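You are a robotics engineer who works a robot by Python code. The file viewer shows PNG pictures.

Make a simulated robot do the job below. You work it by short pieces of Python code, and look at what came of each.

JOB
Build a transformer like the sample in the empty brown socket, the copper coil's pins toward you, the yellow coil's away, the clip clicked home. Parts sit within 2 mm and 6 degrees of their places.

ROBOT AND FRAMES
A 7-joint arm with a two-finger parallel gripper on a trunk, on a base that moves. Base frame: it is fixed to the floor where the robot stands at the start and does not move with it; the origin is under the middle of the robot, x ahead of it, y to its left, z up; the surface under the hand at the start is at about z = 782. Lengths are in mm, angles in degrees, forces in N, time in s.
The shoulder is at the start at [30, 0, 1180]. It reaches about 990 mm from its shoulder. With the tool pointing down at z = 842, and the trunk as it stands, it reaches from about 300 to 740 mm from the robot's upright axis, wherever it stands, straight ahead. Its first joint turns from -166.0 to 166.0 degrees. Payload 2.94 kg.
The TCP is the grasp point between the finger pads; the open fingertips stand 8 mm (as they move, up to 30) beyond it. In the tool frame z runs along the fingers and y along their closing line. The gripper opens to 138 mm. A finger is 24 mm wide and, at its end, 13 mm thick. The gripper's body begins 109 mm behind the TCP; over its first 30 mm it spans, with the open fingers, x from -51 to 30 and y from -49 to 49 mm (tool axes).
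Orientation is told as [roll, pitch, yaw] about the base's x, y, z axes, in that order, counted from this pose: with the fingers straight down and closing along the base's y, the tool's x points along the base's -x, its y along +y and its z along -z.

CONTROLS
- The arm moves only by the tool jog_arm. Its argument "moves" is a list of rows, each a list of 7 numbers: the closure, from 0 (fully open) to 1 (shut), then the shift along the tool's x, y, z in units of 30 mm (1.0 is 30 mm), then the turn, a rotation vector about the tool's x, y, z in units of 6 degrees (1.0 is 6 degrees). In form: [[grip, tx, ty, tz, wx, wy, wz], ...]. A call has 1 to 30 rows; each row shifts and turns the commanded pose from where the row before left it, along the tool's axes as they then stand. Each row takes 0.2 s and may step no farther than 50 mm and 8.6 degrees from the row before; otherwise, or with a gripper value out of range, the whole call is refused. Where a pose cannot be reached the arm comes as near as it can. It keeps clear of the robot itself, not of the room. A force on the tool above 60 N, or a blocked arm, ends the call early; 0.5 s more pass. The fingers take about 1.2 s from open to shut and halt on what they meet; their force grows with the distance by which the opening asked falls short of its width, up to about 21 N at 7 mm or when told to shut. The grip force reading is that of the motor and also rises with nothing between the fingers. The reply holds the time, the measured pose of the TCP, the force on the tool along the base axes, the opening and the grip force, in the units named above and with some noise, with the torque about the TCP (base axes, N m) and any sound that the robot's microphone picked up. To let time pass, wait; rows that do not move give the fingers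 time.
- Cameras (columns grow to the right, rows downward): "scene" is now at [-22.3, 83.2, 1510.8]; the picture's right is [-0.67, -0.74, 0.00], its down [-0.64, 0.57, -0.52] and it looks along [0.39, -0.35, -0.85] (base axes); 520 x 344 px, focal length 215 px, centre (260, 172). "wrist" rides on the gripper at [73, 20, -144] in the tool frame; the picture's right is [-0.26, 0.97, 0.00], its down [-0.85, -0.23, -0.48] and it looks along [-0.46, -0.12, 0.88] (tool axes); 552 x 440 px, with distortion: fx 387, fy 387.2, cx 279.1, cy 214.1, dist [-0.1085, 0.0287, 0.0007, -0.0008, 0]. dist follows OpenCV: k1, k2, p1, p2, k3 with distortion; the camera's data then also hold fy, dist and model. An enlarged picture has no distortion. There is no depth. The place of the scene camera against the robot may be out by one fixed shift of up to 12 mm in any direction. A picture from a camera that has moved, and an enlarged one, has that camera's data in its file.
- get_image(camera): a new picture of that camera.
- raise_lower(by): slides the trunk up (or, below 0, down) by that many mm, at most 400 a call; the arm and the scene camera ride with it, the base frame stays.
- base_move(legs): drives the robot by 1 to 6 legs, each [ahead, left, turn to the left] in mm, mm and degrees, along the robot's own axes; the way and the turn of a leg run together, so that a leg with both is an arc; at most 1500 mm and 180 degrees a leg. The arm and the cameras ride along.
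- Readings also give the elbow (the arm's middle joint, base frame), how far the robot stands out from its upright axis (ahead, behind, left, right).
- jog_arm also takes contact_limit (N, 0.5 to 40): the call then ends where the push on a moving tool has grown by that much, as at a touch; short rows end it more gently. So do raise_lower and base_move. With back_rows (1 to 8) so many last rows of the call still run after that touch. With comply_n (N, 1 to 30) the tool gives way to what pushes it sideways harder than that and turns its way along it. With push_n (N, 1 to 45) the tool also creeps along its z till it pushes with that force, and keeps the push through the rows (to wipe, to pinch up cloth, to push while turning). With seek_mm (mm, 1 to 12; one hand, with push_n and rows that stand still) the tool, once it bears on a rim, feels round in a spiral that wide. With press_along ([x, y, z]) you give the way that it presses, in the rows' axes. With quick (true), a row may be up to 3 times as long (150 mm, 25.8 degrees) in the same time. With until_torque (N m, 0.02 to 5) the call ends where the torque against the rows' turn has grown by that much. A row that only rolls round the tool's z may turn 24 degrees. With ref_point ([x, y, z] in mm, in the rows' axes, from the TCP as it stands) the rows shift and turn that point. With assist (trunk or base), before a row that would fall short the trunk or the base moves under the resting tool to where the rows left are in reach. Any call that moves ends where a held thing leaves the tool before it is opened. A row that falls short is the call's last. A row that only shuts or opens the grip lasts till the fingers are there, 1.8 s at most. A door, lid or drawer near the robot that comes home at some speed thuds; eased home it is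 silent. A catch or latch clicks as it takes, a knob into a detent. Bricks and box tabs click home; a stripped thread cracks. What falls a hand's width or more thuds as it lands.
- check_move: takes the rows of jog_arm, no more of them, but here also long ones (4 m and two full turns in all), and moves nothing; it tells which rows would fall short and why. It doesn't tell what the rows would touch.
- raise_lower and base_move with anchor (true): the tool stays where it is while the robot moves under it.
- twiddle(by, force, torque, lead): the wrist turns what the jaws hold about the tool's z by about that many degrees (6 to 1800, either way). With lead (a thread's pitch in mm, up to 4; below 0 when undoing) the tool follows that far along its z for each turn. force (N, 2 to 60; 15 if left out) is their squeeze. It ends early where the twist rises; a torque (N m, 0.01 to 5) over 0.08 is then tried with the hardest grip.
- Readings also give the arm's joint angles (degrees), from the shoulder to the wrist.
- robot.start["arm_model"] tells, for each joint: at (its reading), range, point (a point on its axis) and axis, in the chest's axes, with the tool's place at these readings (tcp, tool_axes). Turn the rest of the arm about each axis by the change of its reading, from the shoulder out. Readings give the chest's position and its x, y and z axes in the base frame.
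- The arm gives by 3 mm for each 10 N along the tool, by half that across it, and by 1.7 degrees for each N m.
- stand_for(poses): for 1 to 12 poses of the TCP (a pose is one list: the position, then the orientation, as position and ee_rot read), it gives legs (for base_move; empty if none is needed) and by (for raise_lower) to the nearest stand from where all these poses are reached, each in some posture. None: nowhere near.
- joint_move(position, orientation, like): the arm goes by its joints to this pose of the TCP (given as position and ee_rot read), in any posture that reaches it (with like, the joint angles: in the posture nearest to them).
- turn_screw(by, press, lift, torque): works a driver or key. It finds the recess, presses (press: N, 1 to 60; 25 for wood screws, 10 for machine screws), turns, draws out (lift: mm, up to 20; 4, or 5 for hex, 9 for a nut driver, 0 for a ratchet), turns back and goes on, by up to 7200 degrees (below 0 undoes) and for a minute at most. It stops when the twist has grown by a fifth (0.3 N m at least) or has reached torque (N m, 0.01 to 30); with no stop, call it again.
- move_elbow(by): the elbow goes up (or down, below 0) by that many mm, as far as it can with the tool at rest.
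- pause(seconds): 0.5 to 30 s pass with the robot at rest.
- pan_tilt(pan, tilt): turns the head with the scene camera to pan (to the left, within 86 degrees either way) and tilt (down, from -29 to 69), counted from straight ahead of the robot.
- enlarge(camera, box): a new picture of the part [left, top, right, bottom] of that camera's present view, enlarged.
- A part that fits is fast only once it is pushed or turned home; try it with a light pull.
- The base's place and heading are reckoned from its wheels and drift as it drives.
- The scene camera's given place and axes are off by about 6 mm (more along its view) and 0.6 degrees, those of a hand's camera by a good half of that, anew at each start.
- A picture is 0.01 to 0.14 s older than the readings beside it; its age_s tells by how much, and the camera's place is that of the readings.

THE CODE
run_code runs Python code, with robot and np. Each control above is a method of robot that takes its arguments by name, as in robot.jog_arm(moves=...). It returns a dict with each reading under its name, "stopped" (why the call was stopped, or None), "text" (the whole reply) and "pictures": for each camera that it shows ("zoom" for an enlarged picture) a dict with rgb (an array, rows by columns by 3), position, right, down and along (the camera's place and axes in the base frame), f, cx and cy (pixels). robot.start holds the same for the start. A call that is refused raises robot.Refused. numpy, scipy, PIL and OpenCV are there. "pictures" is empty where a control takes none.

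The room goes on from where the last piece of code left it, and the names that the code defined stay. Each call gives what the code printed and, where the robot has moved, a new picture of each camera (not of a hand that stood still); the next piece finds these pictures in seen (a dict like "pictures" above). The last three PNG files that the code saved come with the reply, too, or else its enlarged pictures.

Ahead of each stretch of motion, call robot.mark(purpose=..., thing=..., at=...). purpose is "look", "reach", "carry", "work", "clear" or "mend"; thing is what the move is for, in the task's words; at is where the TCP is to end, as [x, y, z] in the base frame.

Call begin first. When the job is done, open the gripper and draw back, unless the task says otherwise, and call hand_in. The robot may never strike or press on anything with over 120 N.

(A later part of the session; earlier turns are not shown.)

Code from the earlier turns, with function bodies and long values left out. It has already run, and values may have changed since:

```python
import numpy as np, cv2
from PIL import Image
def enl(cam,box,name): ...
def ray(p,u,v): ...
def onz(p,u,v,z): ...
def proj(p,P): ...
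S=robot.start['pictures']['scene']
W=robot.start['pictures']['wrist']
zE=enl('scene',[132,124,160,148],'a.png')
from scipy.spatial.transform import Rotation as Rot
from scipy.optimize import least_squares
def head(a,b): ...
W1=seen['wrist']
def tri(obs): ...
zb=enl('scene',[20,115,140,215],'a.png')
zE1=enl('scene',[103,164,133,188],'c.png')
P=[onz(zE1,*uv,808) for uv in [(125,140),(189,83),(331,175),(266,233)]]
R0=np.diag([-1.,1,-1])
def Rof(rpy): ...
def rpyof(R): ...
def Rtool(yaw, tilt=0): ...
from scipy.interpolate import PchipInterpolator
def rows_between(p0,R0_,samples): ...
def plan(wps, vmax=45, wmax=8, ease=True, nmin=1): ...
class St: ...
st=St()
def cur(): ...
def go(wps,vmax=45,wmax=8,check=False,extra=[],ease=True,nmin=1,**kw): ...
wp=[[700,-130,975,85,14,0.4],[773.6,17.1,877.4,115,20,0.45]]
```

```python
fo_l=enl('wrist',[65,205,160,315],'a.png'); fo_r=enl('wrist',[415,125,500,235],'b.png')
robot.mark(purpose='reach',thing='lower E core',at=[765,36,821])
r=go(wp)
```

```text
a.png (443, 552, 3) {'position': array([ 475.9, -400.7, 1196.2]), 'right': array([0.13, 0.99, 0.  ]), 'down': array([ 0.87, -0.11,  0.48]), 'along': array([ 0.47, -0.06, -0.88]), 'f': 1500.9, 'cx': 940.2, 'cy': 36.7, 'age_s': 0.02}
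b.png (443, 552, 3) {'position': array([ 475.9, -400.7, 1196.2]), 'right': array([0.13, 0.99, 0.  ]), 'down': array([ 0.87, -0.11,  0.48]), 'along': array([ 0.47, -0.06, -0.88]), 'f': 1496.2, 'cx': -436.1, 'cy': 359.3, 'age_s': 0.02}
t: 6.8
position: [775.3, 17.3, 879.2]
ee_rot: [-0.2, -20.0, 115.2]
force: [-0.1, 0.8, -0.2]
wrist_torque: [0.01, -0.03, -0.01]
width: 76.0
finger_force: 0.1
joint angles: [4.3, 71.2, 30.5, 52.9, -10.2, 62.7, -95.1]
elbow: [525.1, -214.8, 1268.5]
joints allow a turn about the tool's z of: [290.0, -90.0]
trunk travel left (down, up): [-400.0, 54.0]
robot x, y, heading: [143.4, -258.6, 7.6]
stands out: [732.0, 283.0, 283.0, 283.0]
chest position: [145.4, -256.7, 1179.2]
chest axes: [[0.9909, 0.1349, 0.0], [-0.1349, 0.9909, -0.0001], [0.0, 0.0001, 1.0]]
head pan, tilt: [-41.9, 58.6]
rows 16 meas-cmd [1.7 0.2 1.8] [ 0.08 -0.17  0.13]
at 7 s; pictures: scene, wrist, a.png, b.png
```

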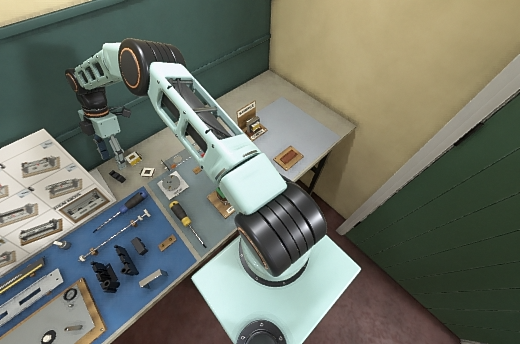

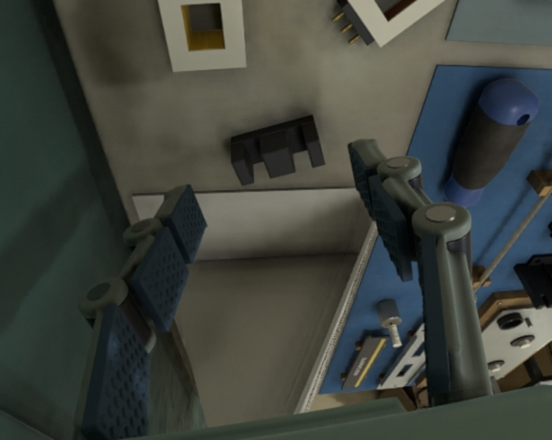

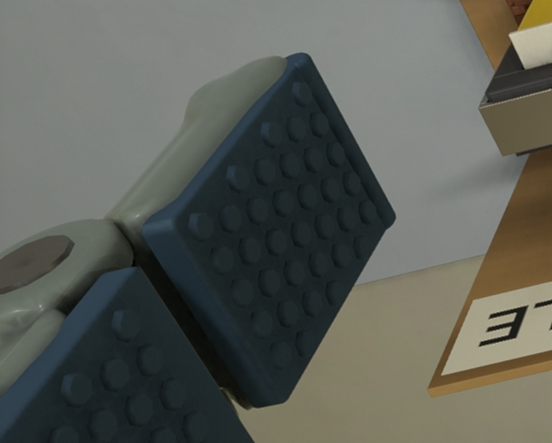

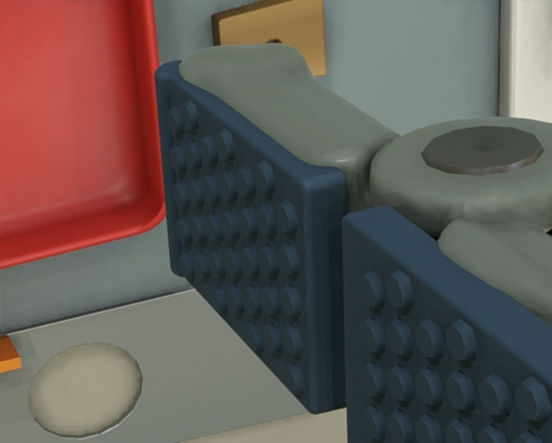

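```python
S2=seen['scene'];W2=seen['wrist'];r2=r
print({a:b for a,b in W2.items() if a!='rgb'})
def enlb(cam,box,name,gain=1.0,gamma=0.6):
    p=robot.enlarge(camera=cam,box=box)['pictures']['zoom']
    im=(255*np.clip(gain*p['rgb']/255.,0,1)**gamma).astype(np.uint8)
    Image.fromarray(im).resize((im.shape[1]*2,im.shape[0]*2),Image.BICUBIC).save(name)
    q=dict(p); q['rgb']=np.array(Image.open(name)); q['f']=p['f']*2;q['cx']=p['cx']*2+.5;q['cy']=p['cy']*2+.5
    return q
e2=enlb('wrist',[222,105,335,195],'a.png',1.6)
f2l=enlb('wrist',[135,175,225,275],'b.png',1.6)
f2r=enlb('wrist',[335,130,425,225],'c.png',1.6)
```

```text
{'position': array([805.7, -98.9, 990.7]), 'right': array([-0.98, -0.19,  0.09]), 'down': array([-0.06,  0.67,  0.74]), 'along': array([-0.19,  0.72, -0.67]), 'f': 387.0, 'cx': 279.1, 'cy': 214.1, 'fy': 387.2, 'dist': array([-0.11,  0.03,  0.  , -0.  ,  0.  ]), 'model': 'radial', 'age_s': 0.034}
at 7 s; pictures: a.png, b.png, c.png
```

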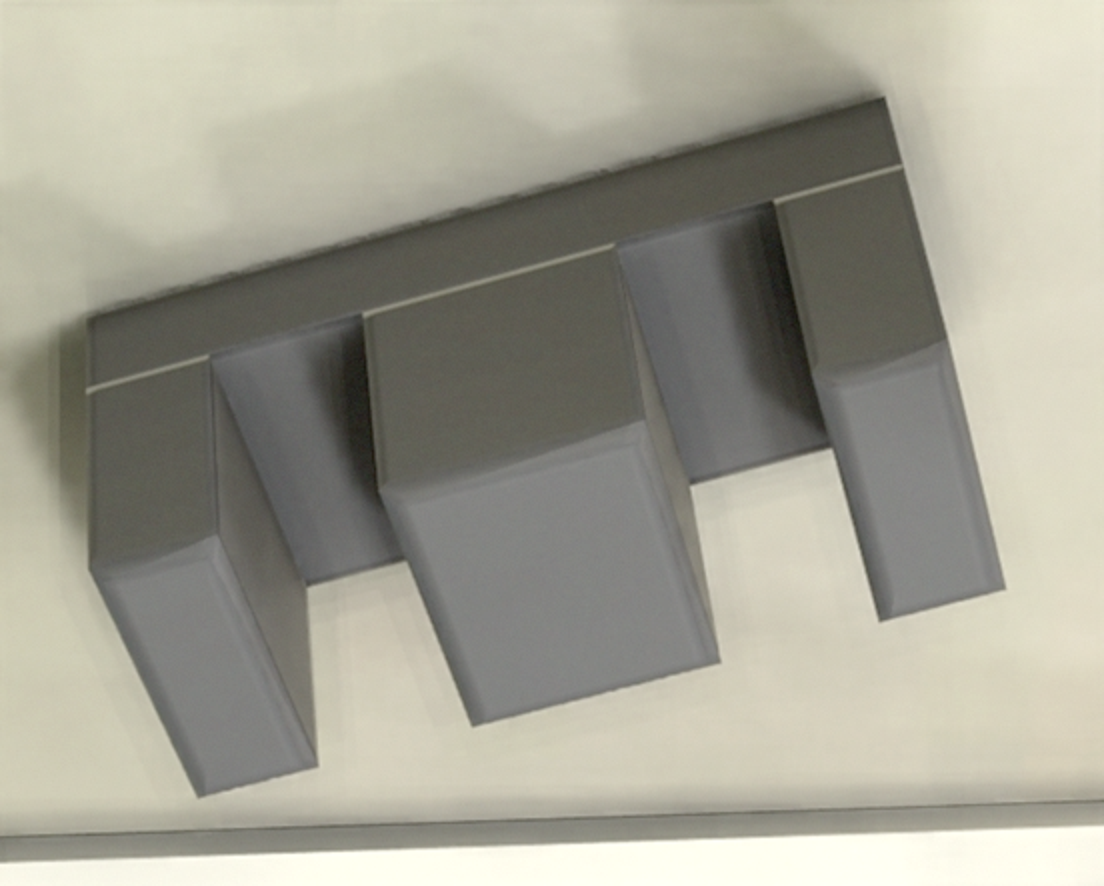

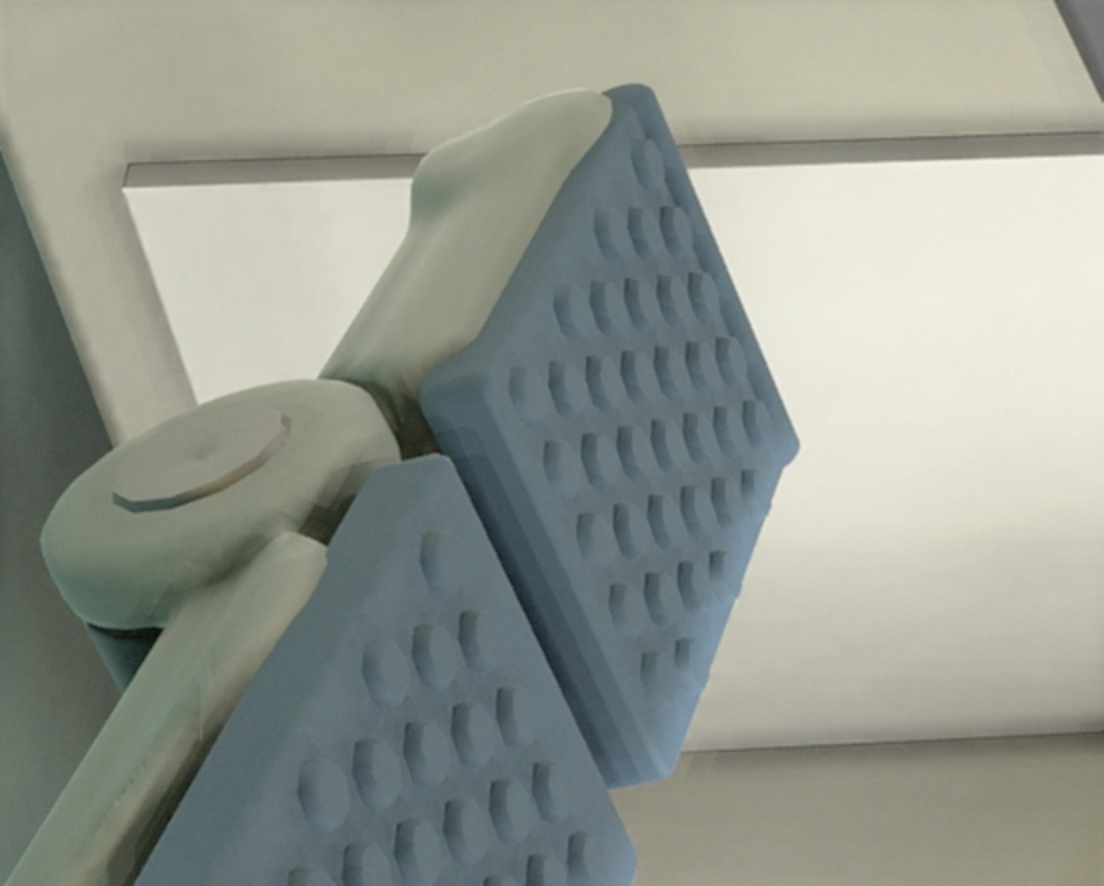

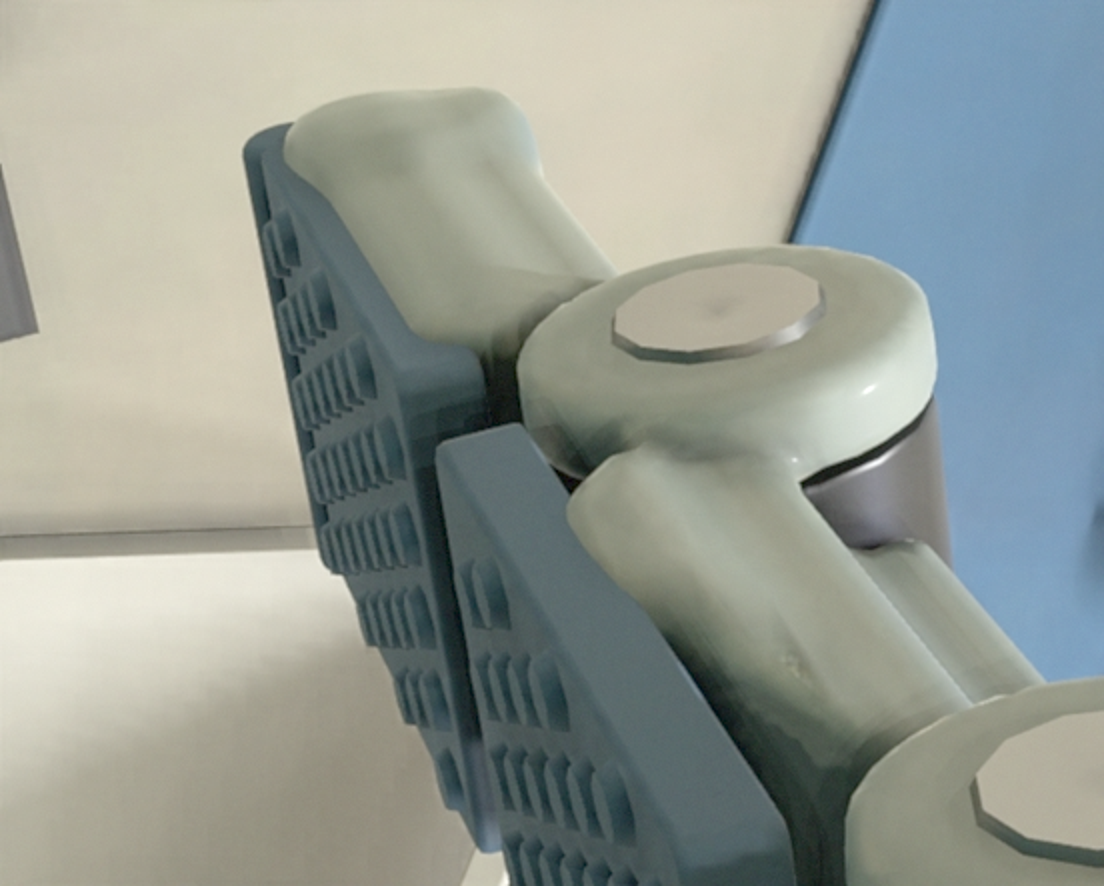

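```python
def camR(p): return np.c_[p['right'],p['down'],p['along']]
for p,rr in [(W,robot.start),(W1,{'position':[550.6,-409.2,1049.7],'ee_rot':[0,0,7.7]}),(W2,r2)]:
    R=Rof(rr['ee_rot']); print(R.T@(p['position']-np.array(rr['position'])),(R.T@camR(p)).T.ravel()*100)
RC=R0.T@camR(W); u_,_,v_=np.linalg.svd(RC); RC=u_@v_; PC=np.array([73,20,-144.])
def intool(p,RC_=None,PC_=None):
    RC_=RC if RC_ is None else RC_; PC_=PC if PC_ is None else PC_
    q=dict(p); q['position']=PC_; q['right'],q['down'],q['along']=RC_.T; return q
def onplane(p,u,v,ax,val):
    o,d=ray(p,u,v); return o+d*(val-o[ax])/d[ax]
print('open L',[onplane(intool(fo_l),*uv,1,-69) for uv in [(306,54),(398,218),(158,232),(287,404)]])
print('open R',[onplane(intool(fo_r),*uv,1,69) for uv in [(155,68),(171,272),(303,180),(311,414)]])
print('76 L',[onplane(intool(f2l),*uv,1,-38) for uv in [(650,84),(802,448),(485,385),(672,778)]])
print('76 R',[onplane(intool(f2r),*uv,1,38) for uv in [(242,143),(324,568),(398,385),(480,852)]])
# E fit: local x along length (to picture's right), y depth (away from camera), z up
def Epts(L,D,H,B,c,o):
    return np.array([[-L/2,-D/2,0],[L/2,-D/2,0],[-L/2,-D/2,B],[L/2,-D/2,B],[-L/2,-D/2,H],[L/2,-D/2,H],[-L/2,D/2,H],[L/2,D/2,H],
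     [-L/2+o,D/2,H],[L/2-o,D/2,H],[-c/2,D/2,H],[c/2,D/2,H],[-c/2,-D/2,H],[c/2,-D/2,H],[-L/2+o,-D/2,H],[L/2-o,-D/2,H],[-c/2,-D/2,B],[c/2,-D/2,B],[-L/2+o,-D/2,B],[L/2-o,-D/2,B]])
uvE=np.array([(87,318),(885,97),(86,390),(903,166),(89,570),(947,340),(198,798),(1006,589),(319,767),(880,622),(472,727),(721,662),(379,487),(646,417),(218,535),(813,376),(363,316),(614,244),(210,356),(774,202)],float)
def res(x):
    Rm=Rot.from_euler('xyz',x[3:6],degrees=True).as_matrix()
    return np.concatenate([proj(e2,Rm@P+x[:3])-uv for P,uv in zip(Epts(55,*x[6:]),uvE)])
s=least_squares(res,[762,42,782,0,0,205,21,27.5,8.5,17,8.5]);print(s.x,np.abs(s.fun).max(),s.fun.std())
```

```text
[  72.9   19.4 -143.9] [-26.24  96.5    0.03 -84.89 -23.07 -47.56 -45.89 -12.51  87.96]
[  72.89   18.43 -146.5 ] [-26.18  96.51  -0.06 -84.87 -23.04 -47.6  -45.95 -12.4   87.94]
[  72.83   21.46 -145.24] [-26.24  96.5    0.13 -84.94 -23.04 -47.49 -45.79 -12.57  88.  ]
open L [array([ 13.53, -69.  ,   1.27]), array([ -9.81, -69.  ,   1.88]), array([ 14.49, -69.  , -33.41]), array([ -8.74, -69.  , -31.08])]
open R [array([ 8.34, 69.  , 14.26]), array([-17.29,  69.  ,  14.86]), array([ 10.11,  69.  , -22.96]), array([-14.35,  69.  , -22.68])]
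76 L [array([ 14.47, -38.  ,  17.38]), array([ -8.32, -38.  ,  17.46]), array([ 15.27, -38.  , -16.34]), array([ -6.62, -38.  , -15.84])]
76 R [array([ 1.13, 38.  , 53.74]), array([-27.1 ,  38.  ,  54.08]), array([ 6.98, 38.  ,  2.45]), array([-17.99,  38.  ,   2.96])]
[761.66  50.51 782.58   0.3    0.23 205.6  -21.    25.81   7.8   17.01
   8.45] 3.5396246421753403 1.0295065379837756
at 7 s; pictures: none, as the robot has not moved
```

```python
padobs=[(fo_l,-1,0,[(306,54),(398,218),(158,232),(287,404)]),(fo_r,1,0,[(155,68),(171,272),(303,180),(311,414)]),
        (f2l,-1,1,[(650,84),(802,448),(485,385),(672,778)]),(f2r,1,1,[(242,143),(324,568),(398,385),(480,852)])]
wid=[138.1,76.0]
def padres(x,prior=True):
    PC_=PC+x[:3]; RC_=Rot.from_rotvec(np.radians(x[3:6])).as_matrix()@RC
    hw,Lp,dw=x[6:9]; zt=x[9:]
    out=[]
    for p,sg,k,uvs in padobs:
        q=intool(p,RC_,PC_); y=sg*(wid[k]/2+dw)
        for P,uv,wt in zip([(hw,y,zt[k]),(-hw,y,zt[k]),(hw,y,zt[k]-Lp),(-hw,y,zt[k]-Lp)],uvs,[1,1,.5,.3]):
            out+=list((proj(q,P)-uv)/p['f']*170/0.2*wt)
    out+=list(x[:3]/3)+list(x[3:6]/0.3)+[(hw-12)/0.5,dw/0.7,(zt[0]-8)/1.5]
    return np.array(out)
s2=least_squares(padres,[0,0,0,0,0,0,12,35,0,8,25]);print(s2.x,s2.fun)
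print(np.sqrt(np.diag(np.linalg.inv(s2.jac.T@s2.jac))))
```

```text
[-1.2   1.92  0.11 -0.27  0.69 -0.07 11.97 34.67  0.49  7.97 27.48] [ 0.07 -0.79 -1.94  0.8   3.13 -1.52 -0.34  1.84 -0.18 -0.68  1.02 -1.28
 -0.75  2.2   0.01  2.23 -0.19  0.11 -0.73  0.51  1.39 -0.28  0.87  1.41
  0.63 -0.88  0.61 -1.35 -2.41  1.01 -0.96  2.16 -0.4   0.64  0.04 -0.89
  2.29 -0.23 -0.06  0.7  -0.02]
[0.6  0.66 1.48 0.18 0.22 0.1  0.09 0.37 0.26 1.35 1.43]
at 7 s; pictures: none, as the robot has not moved
```

```python
PCc=PC+s2.x[:3]; RCc=Rot.from_rotvec(np.radians(s2.x[3:6])).as_matrix()@RC
def inworld(p,pos=None,R=None):
    pos=st.p if pos is None else pos; R=st.R if R is None else R
    q=dict(p); q['position']=pos+R@PCc; q['right'],q['down'],q['along']=(R@RCc).T; return q
e2w=inworld(e2); pose2=(st.p.copy(),st.R.copy())
def res(x):
    Rm=Rot.from_euler('xyz',x[3:6],degrees=True).as_matrix()
    return np.concatenate([proj(e2w,Rm@P+x[:3])-uv for P,uv in zip(Epts(55,*x[6:]),uvE)])
s=least_squares(res,[762,42,782,0,0,205,-21,27.5,8.5,17,8.5]);print(s.x,np.abs(s.fun).max(),s.fun.std())
sk2=enlb('scene',[268,138,312,178],'a.png',1.0,0.8)
h2=enlb('scene',[80,110,150,190],'b.png',1.0,0.8)
sm2=enlb('scene',[232,98,276,146],'c.png',1.0,0.8)
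```

```text
[758.39  48.69 778.1    0.91  -0.23 205.64 -21.    25.81   7.8   17.01
   8.45] 3.539263793631676 1.0290916392794465
at 7 s; pictures: a.png, b.png, c.png
```

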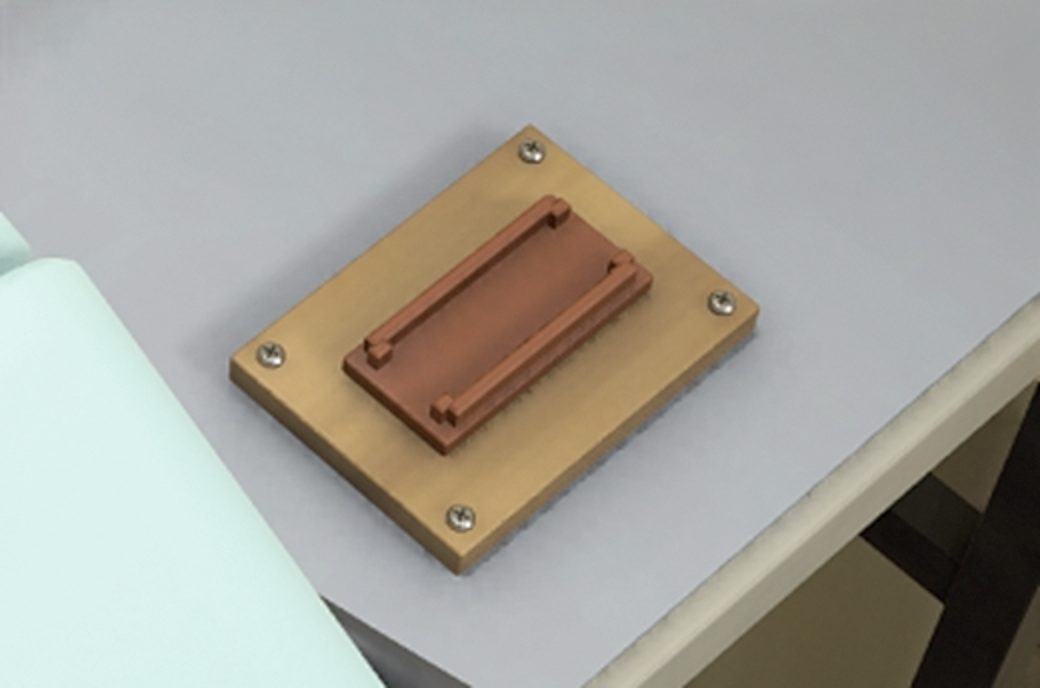

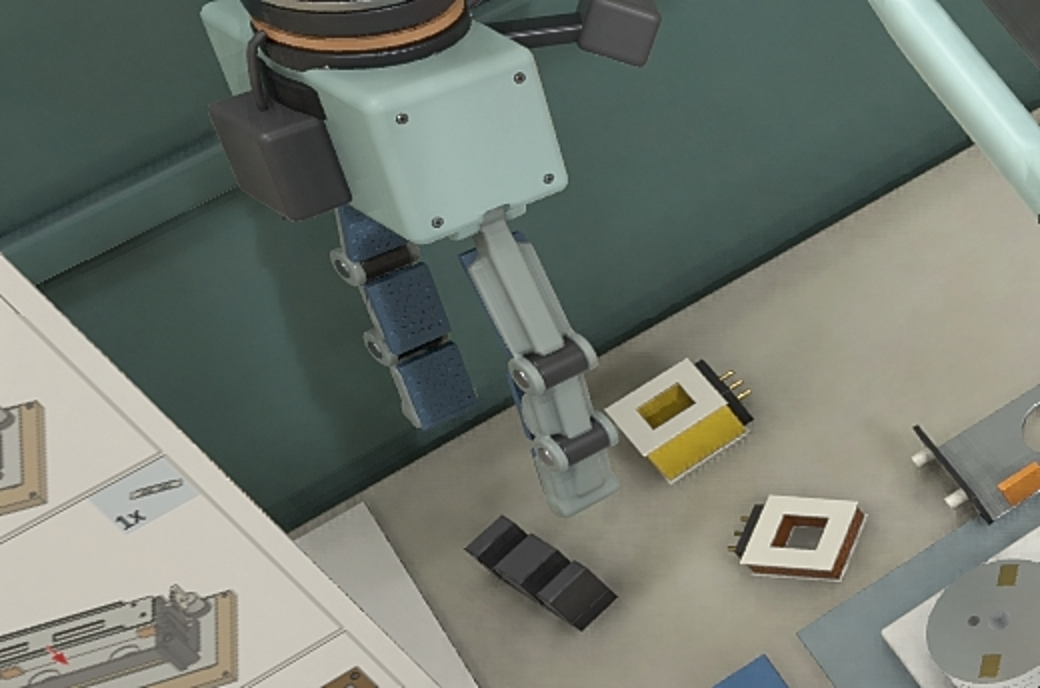

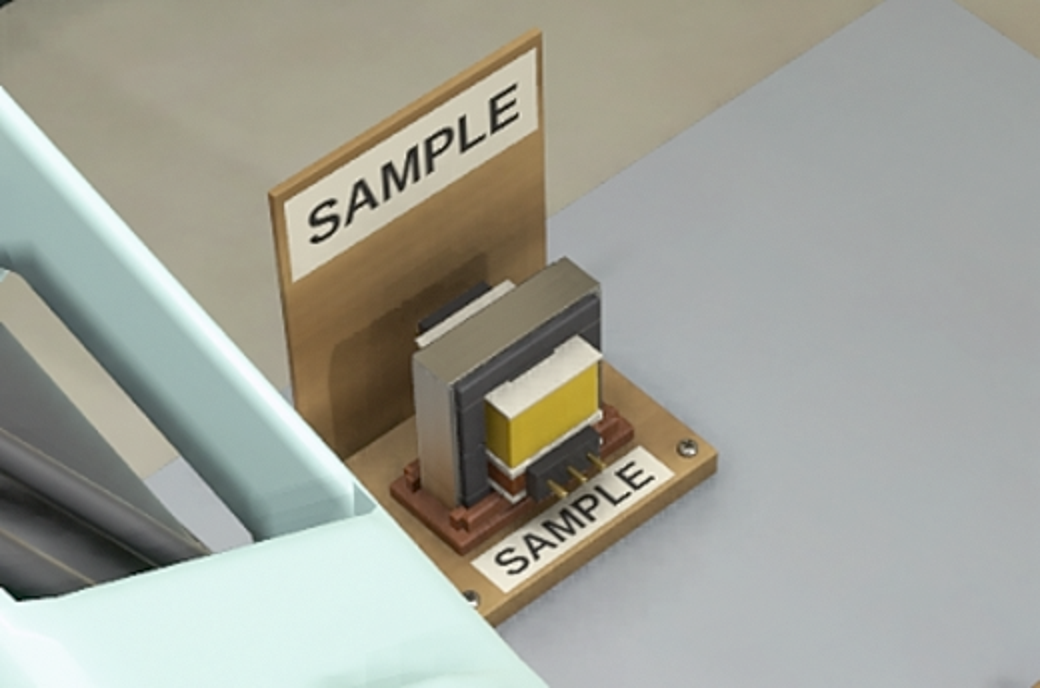

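```python
def G(w): return 1-w/138.1
robot.mark(purpose='reach',thing='lower E core',at=[762,41,819.5])
r=go([[767,33,846,115.6,20,G(72)],[762,40.8,819.5,115.6,20,G(68)]],vmax=20,extra=[G(45),G(45)])
```

```text
t: 9.1
position: [761.8, 39.1, 818.9]
ee_rot: [0.0, -20.0, 115.6]
force: [-0.1, 0.0, 0.1]
mean force: [-0.05, -0.5, -0.04]
wrist_torque: [0.0, -0.02, 0.03]
width: 45.3
finger_force: 0.0
joint angles: [1.8, 76.7, 29.7, 51.8, -10.9, 58.2, -95.0]
elbow: [529.9, -202.3, 1235.5]
joints allow a turn about the tool's z of: [290.0, -90.0]
trunk travel left (down, up): [-400.0, 54.0]
robot x, y, heading: [143.4, -258.6, 7.6]
stands out: [725.0, 283.0, 283.0, 283.0]
chest position: [145.4, -256.7, 1179.2]
chest axes: [[0.9909, 0.1349, 0.0], [-0.1349, 0.9909, 0.0], [0.0, 0.0, 1.0]]
head pan, tilt: [-41.9, 58.6]
rows 7 meas-cmd [-0.2 -1.7 -0.6] [ 0. -0.  0.]
at 9 s; pictures: scene, wrist
```

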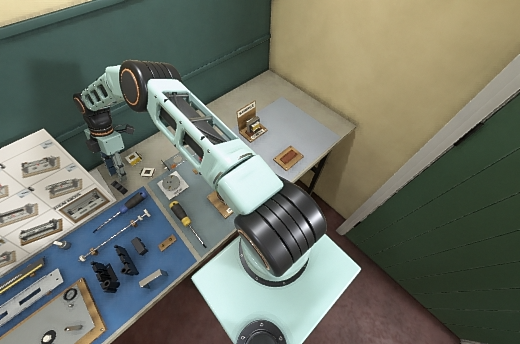

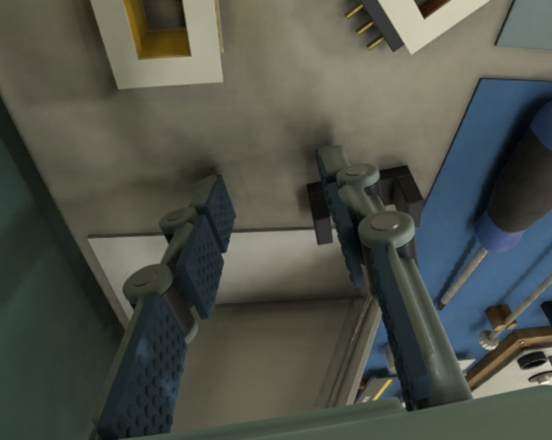

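```python
S3=seen['scene'];W3=seen['wrist'];r3=r;pose3=(st.p.copy(),st.R.copy())
e3=enlb('wrist',[290,135,440,255],'a.png',1.6)
h3=enlb('scene',[90,140,160,200],'b.png',1.0,0.8)
f3l=enlb('wrist',[160,165,250,265],'c.png',1.6)
```

```text
at 9 s; pictures: a.png, b.png, c.png
```

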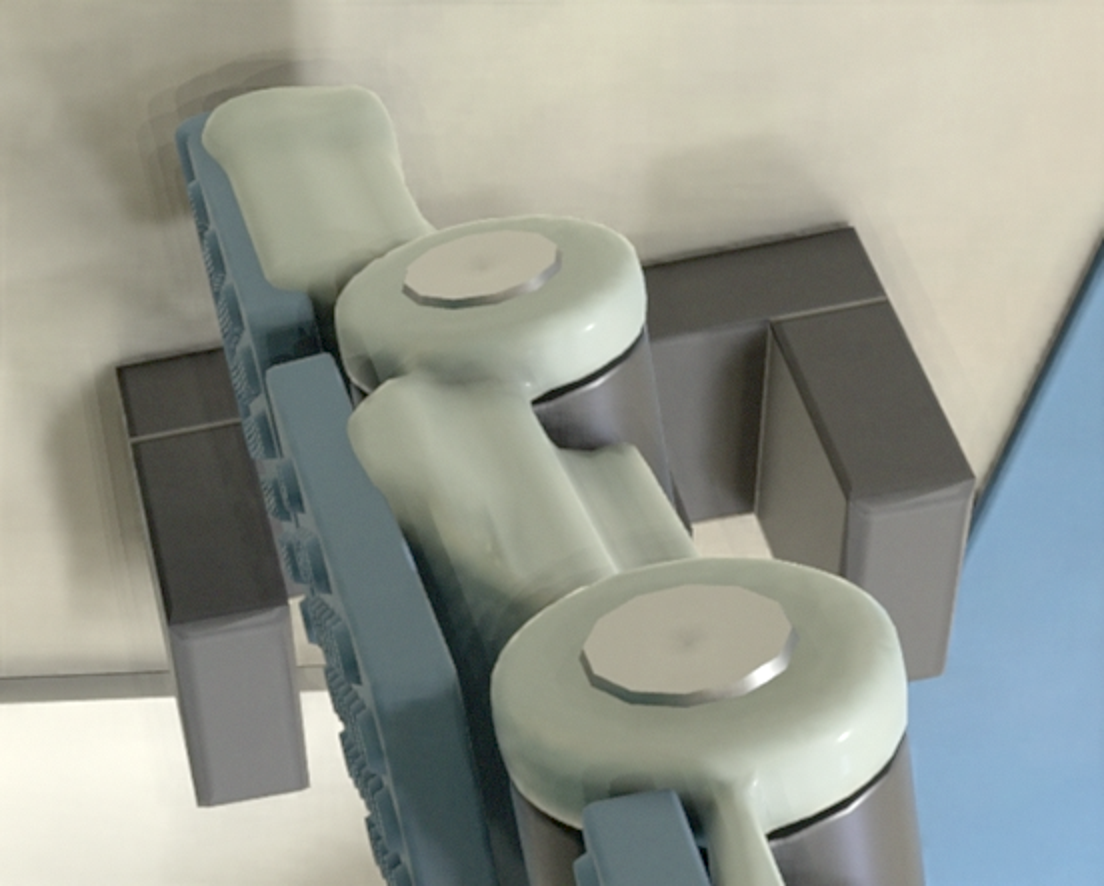

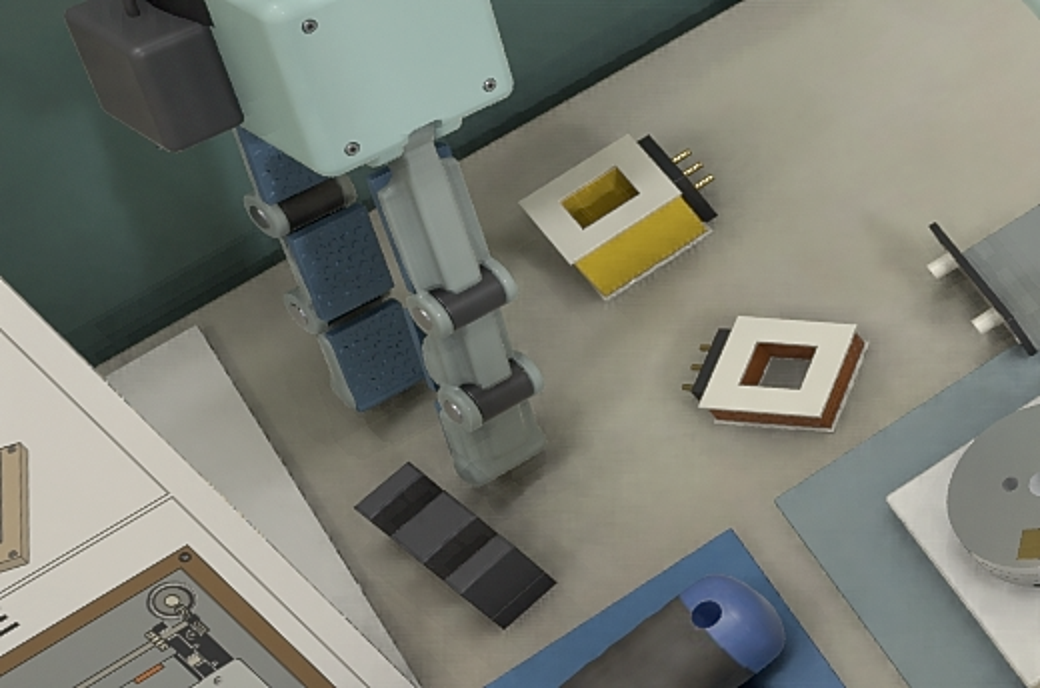

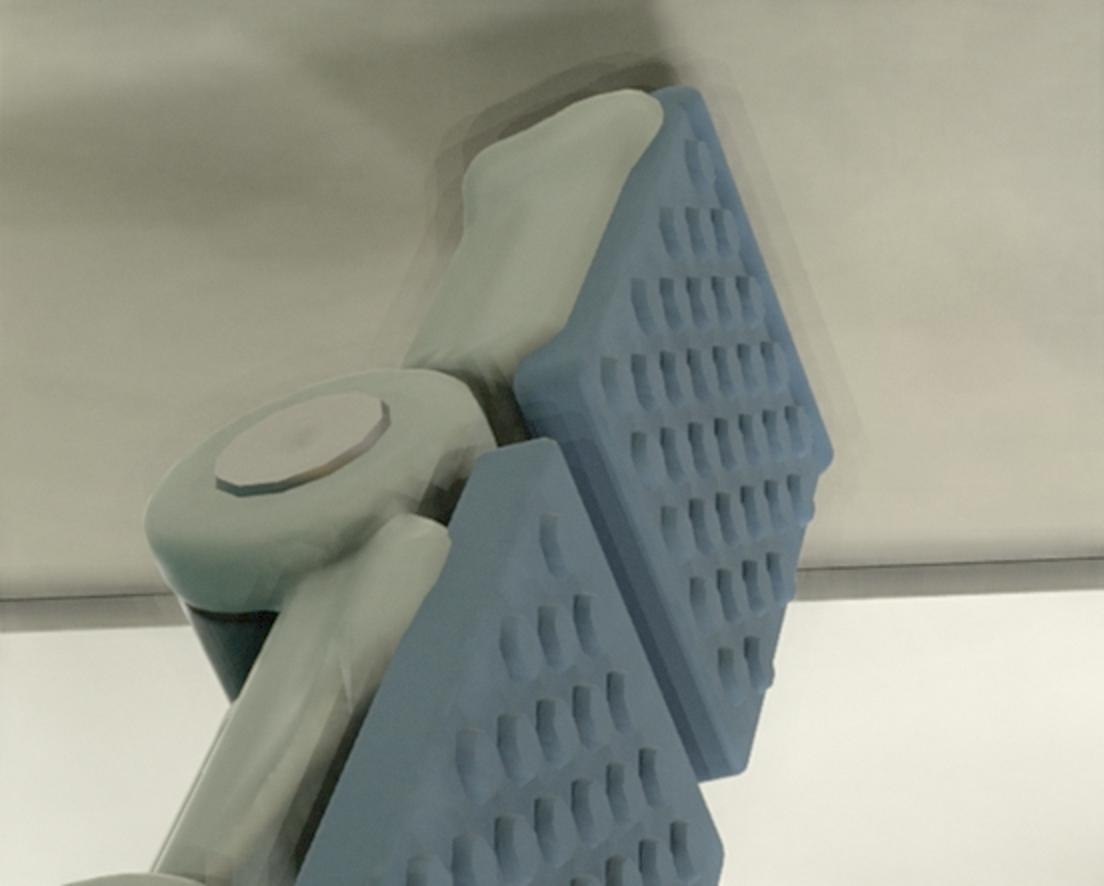

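```python
e3w=inworld(e3)
P3=Epts(55,-21,25.81,7.8,17,8.45)
idx=[0,1,2,3,4,5,6,7,8,15,14,19]
uv3=np.array([(116,368),(851,225),(130,441),(887,299),(168,626),(976,479),(199,807),(943,676),(308,788),(850,497),(288,603),(771,321)],float)
def fitpose(p,pts,uvs,x0):
    def res(x):
        Rm=Rot.from_euler('xyz',x[3:6],degrees=True).as_matrix()
        return np.concatenate([proj(p,Rm@P+x[:3])-uv for P,uv in zip(pts,uvs)])
    s=least_squares(res,x0);print(s.x,'res',np.abs(s.fun).max(),s.fun.std());return s.x
xE3=fitpose(e3w,P3[idx],uv3,[730,50,780,0,0,205])
print('in tool',st.R.T@(xE3[:3]-st.p))
padobs+= [(f3l,-1,2,[(694,86),(835,458),(570,362),(745,773)])]
wid.append(45.3)
s2b=least_squares(padres,[0,0,0,0,0,0,12,35,0,8,25,29]);print(s2b.x,s2b.fun[-18:])
print('R tip',onplane(intool(e3,RCc,PCc),175,128,1,23.1))
W2w=inworld(W2,*pose2);W3w=inworld(W3,*pose3)
Image.fromarray(W2['rgb']).resize((1104,880),Image.BICUBIC).save('a.png')
Image.fromarray(W3['rgb']).resize((1104,880),Image.BICUBIC).save('b.png')
print('yellow corner',tri([(W2w,172.5,71),(W3w,118,89)]),tri([(W2w,246.5,67),(W3w,223,83)]))
print('mat corner',tri([(W2w,437,65),(W3w,480,78)]),tri([(W2w,446,40),(W3w,495,45)]))
print('foot',tri([(inworld(f2l,*pose2),122,187),(W3w,88,237)]))
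print('scene tips',[proj(h3,st.p+st.R@np.array(P)) for P in [(12,-23,30),(-12,-23,30),(12,36,30),(-12,36,30)]])
```

```text
[707.94  58.24 778.91   0.56   0.08 201.16] res 3.0780343229831715 1.4243025441583785
in tool [-22.85  41.22  51.51]
[-1.29  2.67 -0.3  -0.09  0.79  0.01 12.02 34.82  0.72  8.08 27.81 30.48] [ 2.1   0.26 -0.01 -1.03 -0.28  2.76  0.62  1.1   1.15 -0.43  0.89 -0.1
 -0.29  2.64  0.04  0.03  1.02  0.05]
R tip [ 3.9  23.1  53.02]
yellow corner (array([820.01, -11.19, 820.97]), [1.18, 1.18]) (array([789.91, -31.92, 850.05]), [0.59, 0.59])
mat corner (array([662.29, -11.03, 764.67]), [1.29, 1.29]) (array([662.42, -26.95, 762.15]), [1.05, 1.05])
foot (array([851.68, 100.  , 790.03]), [0.25, 0.25])
scene tips [array([412.19, 404.42]), array([343.69, 442.16]), array([533.3, 480.8]), array([466.07, 520.88])]
at 9 s; pictures: a.png, b.png
```

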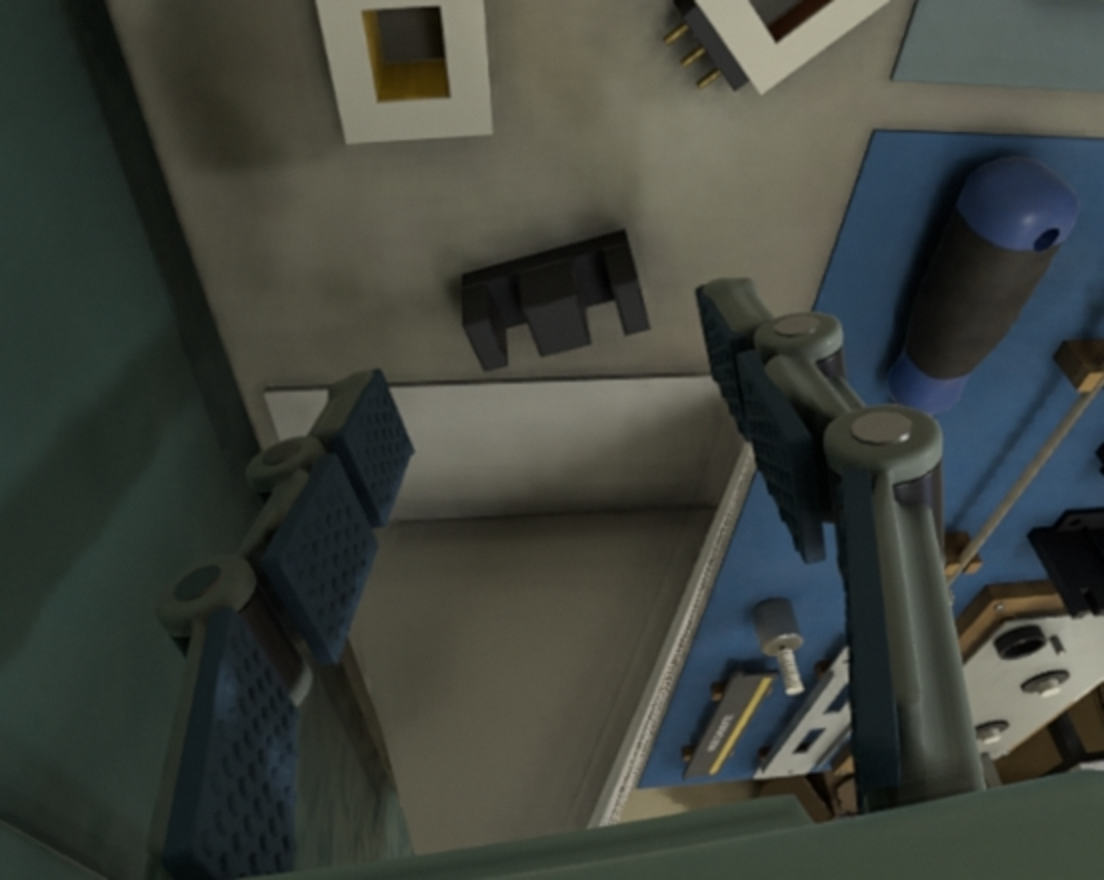

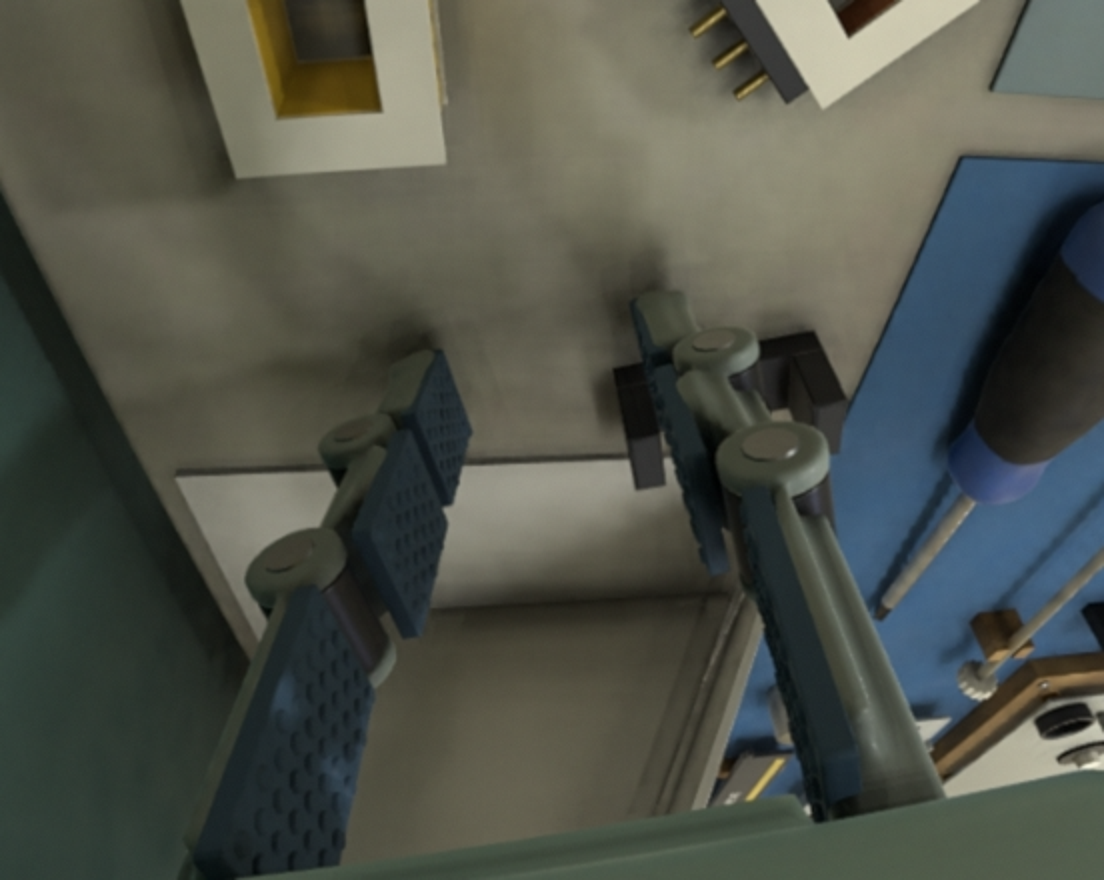

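```python
def draw(p,segs,name,img=None):
    im=(p['rgb'] if img is None else img).copy()
    for col,L in segs:
        for a,b in L:
            A=proj(p,a);B=proj(p,b)
            cv2.line(im,tuple(np.round(A*16).astype(int)),tuple(np.round(B*16).astype(int)),col,1,cv2.LINE_AA,4)
    Image.fromarray(im).save(name); return im
def box(lo,hi,R=np.eye(3),t=np.zeros(3)):
    import itertools
    V=[np.array(v) for v in itertools.product(*zip(lo,hi))]
    return [(R@a+t,R@b+t) for i,a in enumerate(V) for b in V[i+1:] if (a!=b).sum()==1]
def Rx(x): return Rot.from_euler('xyz',x[3:6],degrees=True).as_matrix()
def Ebox(x): 
    return box((-27.5,-10.5,0),(27.5,10.5,7.8),Rx(x),x[:3])+box((-27.5,-10.5,7.8),(-19,10.5,25.8),Rx(x),x[:3])+box((19,-10.5,7.8),(27.5,10.5,25.8),Rx(x),x[:3])+box((-8.5,-10.5,7.8),(8.5,10.5,25.8),Rx(x),x[:3])
def fing(w,zt,p,R): return box((-12,w/2,zt-35),(12,w/2+13,zt),R,p)+box((-12,-w/2-13,zt-35),(12,-w/2,zt),R,p)
xE2=s.x[:6]
draw(h3,[((255,0,0),Ebox(xE3)),((255,255,0),fing(46,30,*pose3)),((0,255,0),Ebox(xE2))],'a.png')
draw(h2,[((255,0,0),Ebox(xE2)),((255,255,0),fing(77,27.6,*pose2))],'b.png')
sm=plan([[773.6,17.1,877.4,115,20,.45],[767,33,846,115.6,20,G(72)],[762,40.8,819.5,115.6,20,G(68)]],20)
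for q in sm: print(q[0],q[2])
```

```text
[771.97  21.59 870.02] 0.4561370327241623
[769.03  28.82 856.06] 0.4688343557095891
[766.11  34.63 841.46] 0.483251160046062
[763.26  39.19 826.4 ] 0.4996632110913348
[762.   40.8 819.5] 0.5076031860970311
at 9 s; pictures: a.png, b.png
```

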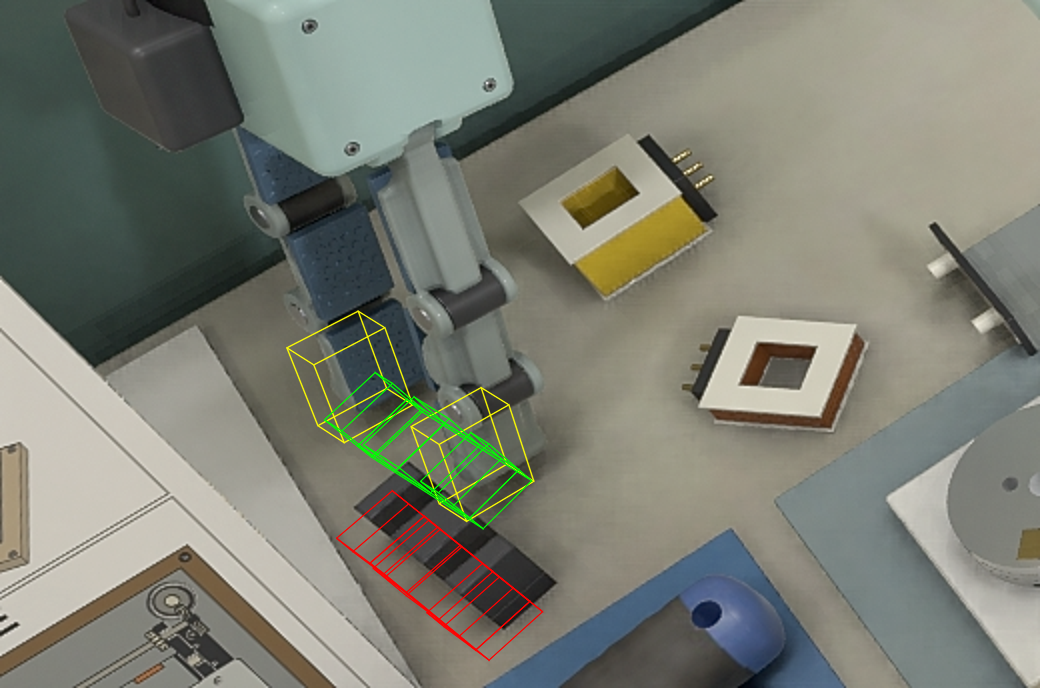

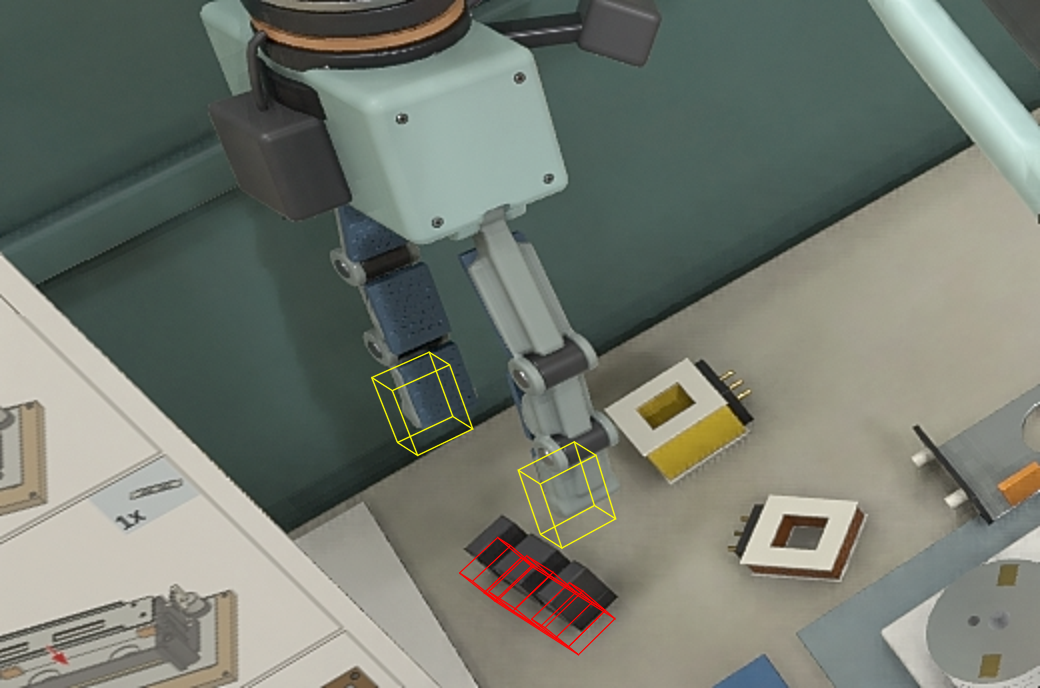

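```python
PCc=PC+s2b.x[:3]; RCc=Rot.from_rotvec(np.radians(s2b.x[3:6])).as_matrix()@RC
xE3=fitpose(inworld(e3),P3[idx],uv3,[730,50,780,0,0,205])
yaw=xE3[5]-90; Rt=Rtool(yaw,20)
tip=xE3[:3]+np.array([0,0,11.5])+2.3*np.array([np.cos(np.radians(yaw)),np.sin(np.radians(yaw)),0])
gE=tip-29.8*Rt[:,2]; pre=gE-26*Rt[:,2]; print(gE,pre)
up=st.p-26*st.R[:,2]
robot.mark(purpose='mend',thing='lower E core (grasp anew where it slid to)',at=[float(v) for v in gE])
r=go([[*up,115,20,G(78)],[*((up+pre)/2+[0,0,6]),113,20,G(78)],[*pre,yaw,20,G(78)]],vmax=22)
```

```text
[708.06  57.98 778.99   0.65   0.23 201.03] res 3.078021461991625 1.424302544161213
[710.89  50.61 818.49] [714.08  42.31 842.93]
t: 10.6
position: [713.2, 40.8, 844.9]
ee_rot: [-0.1, -19.9, 111.1]
force: [-0.5, 0.3, 0.0]
wrist_torque: [-0.01, -0.01, 0.01]
width: 78.5
finger_force: 0.1
joint angles: [4.6, 65.8, 29.4, 72.7, -9.4, 46.5, -87.8]
elbow: [517.9, -218.5, 1300.0]
joints allow a turn about the tool's z of: [300.0, -110.0]
trunk travel left (down, up): [-400.0, 54.0]
robot x, y, heading: [143.4, -258.6, 7.6]
stands out: [672.0, 283.0, 283.0, 283.0]
chest position: [145.4, -256.8, 1179.2]
chest axes: [[0.9909, 0.1349, 0.0001], [-0.1349, 0.9909, 0.0001], [-0.0001, -0.0001, 1.0]]
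head pan, tilt: [-41.9, 58.6]
rows 5 meas-cmd [-0.88 -1.51  1.97] [-0.06 -0.12  0.04]
at 11 s; pictures: scene, wrist
```

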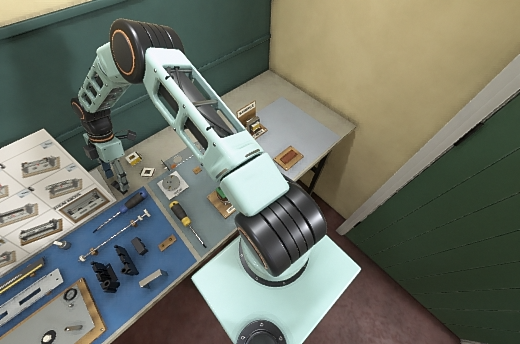

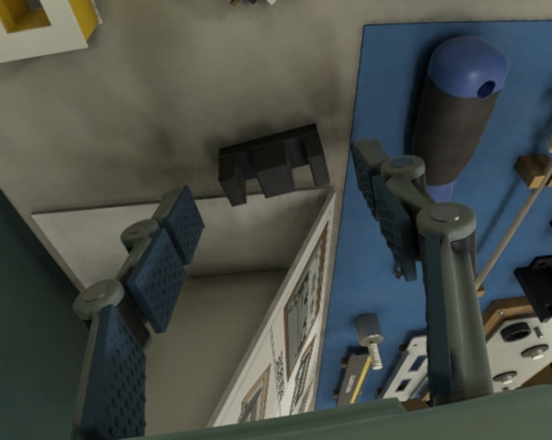

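```python
W4=seen['wrist'];pose4=(st.p.copy(),st.R.copy())
e4=enlb('wrist',[208,112,340,215],'a.png',1.6)
e4w=inworld(e4)
draw(e4w,[((255,0,0),Ebox(xE3))],'b.png')
h4=enlb('scene',[85,135,160,205],'c.png',1.0,0.8)
```

```text
at 11 s; pictures: a.png, b.png, c.png
```

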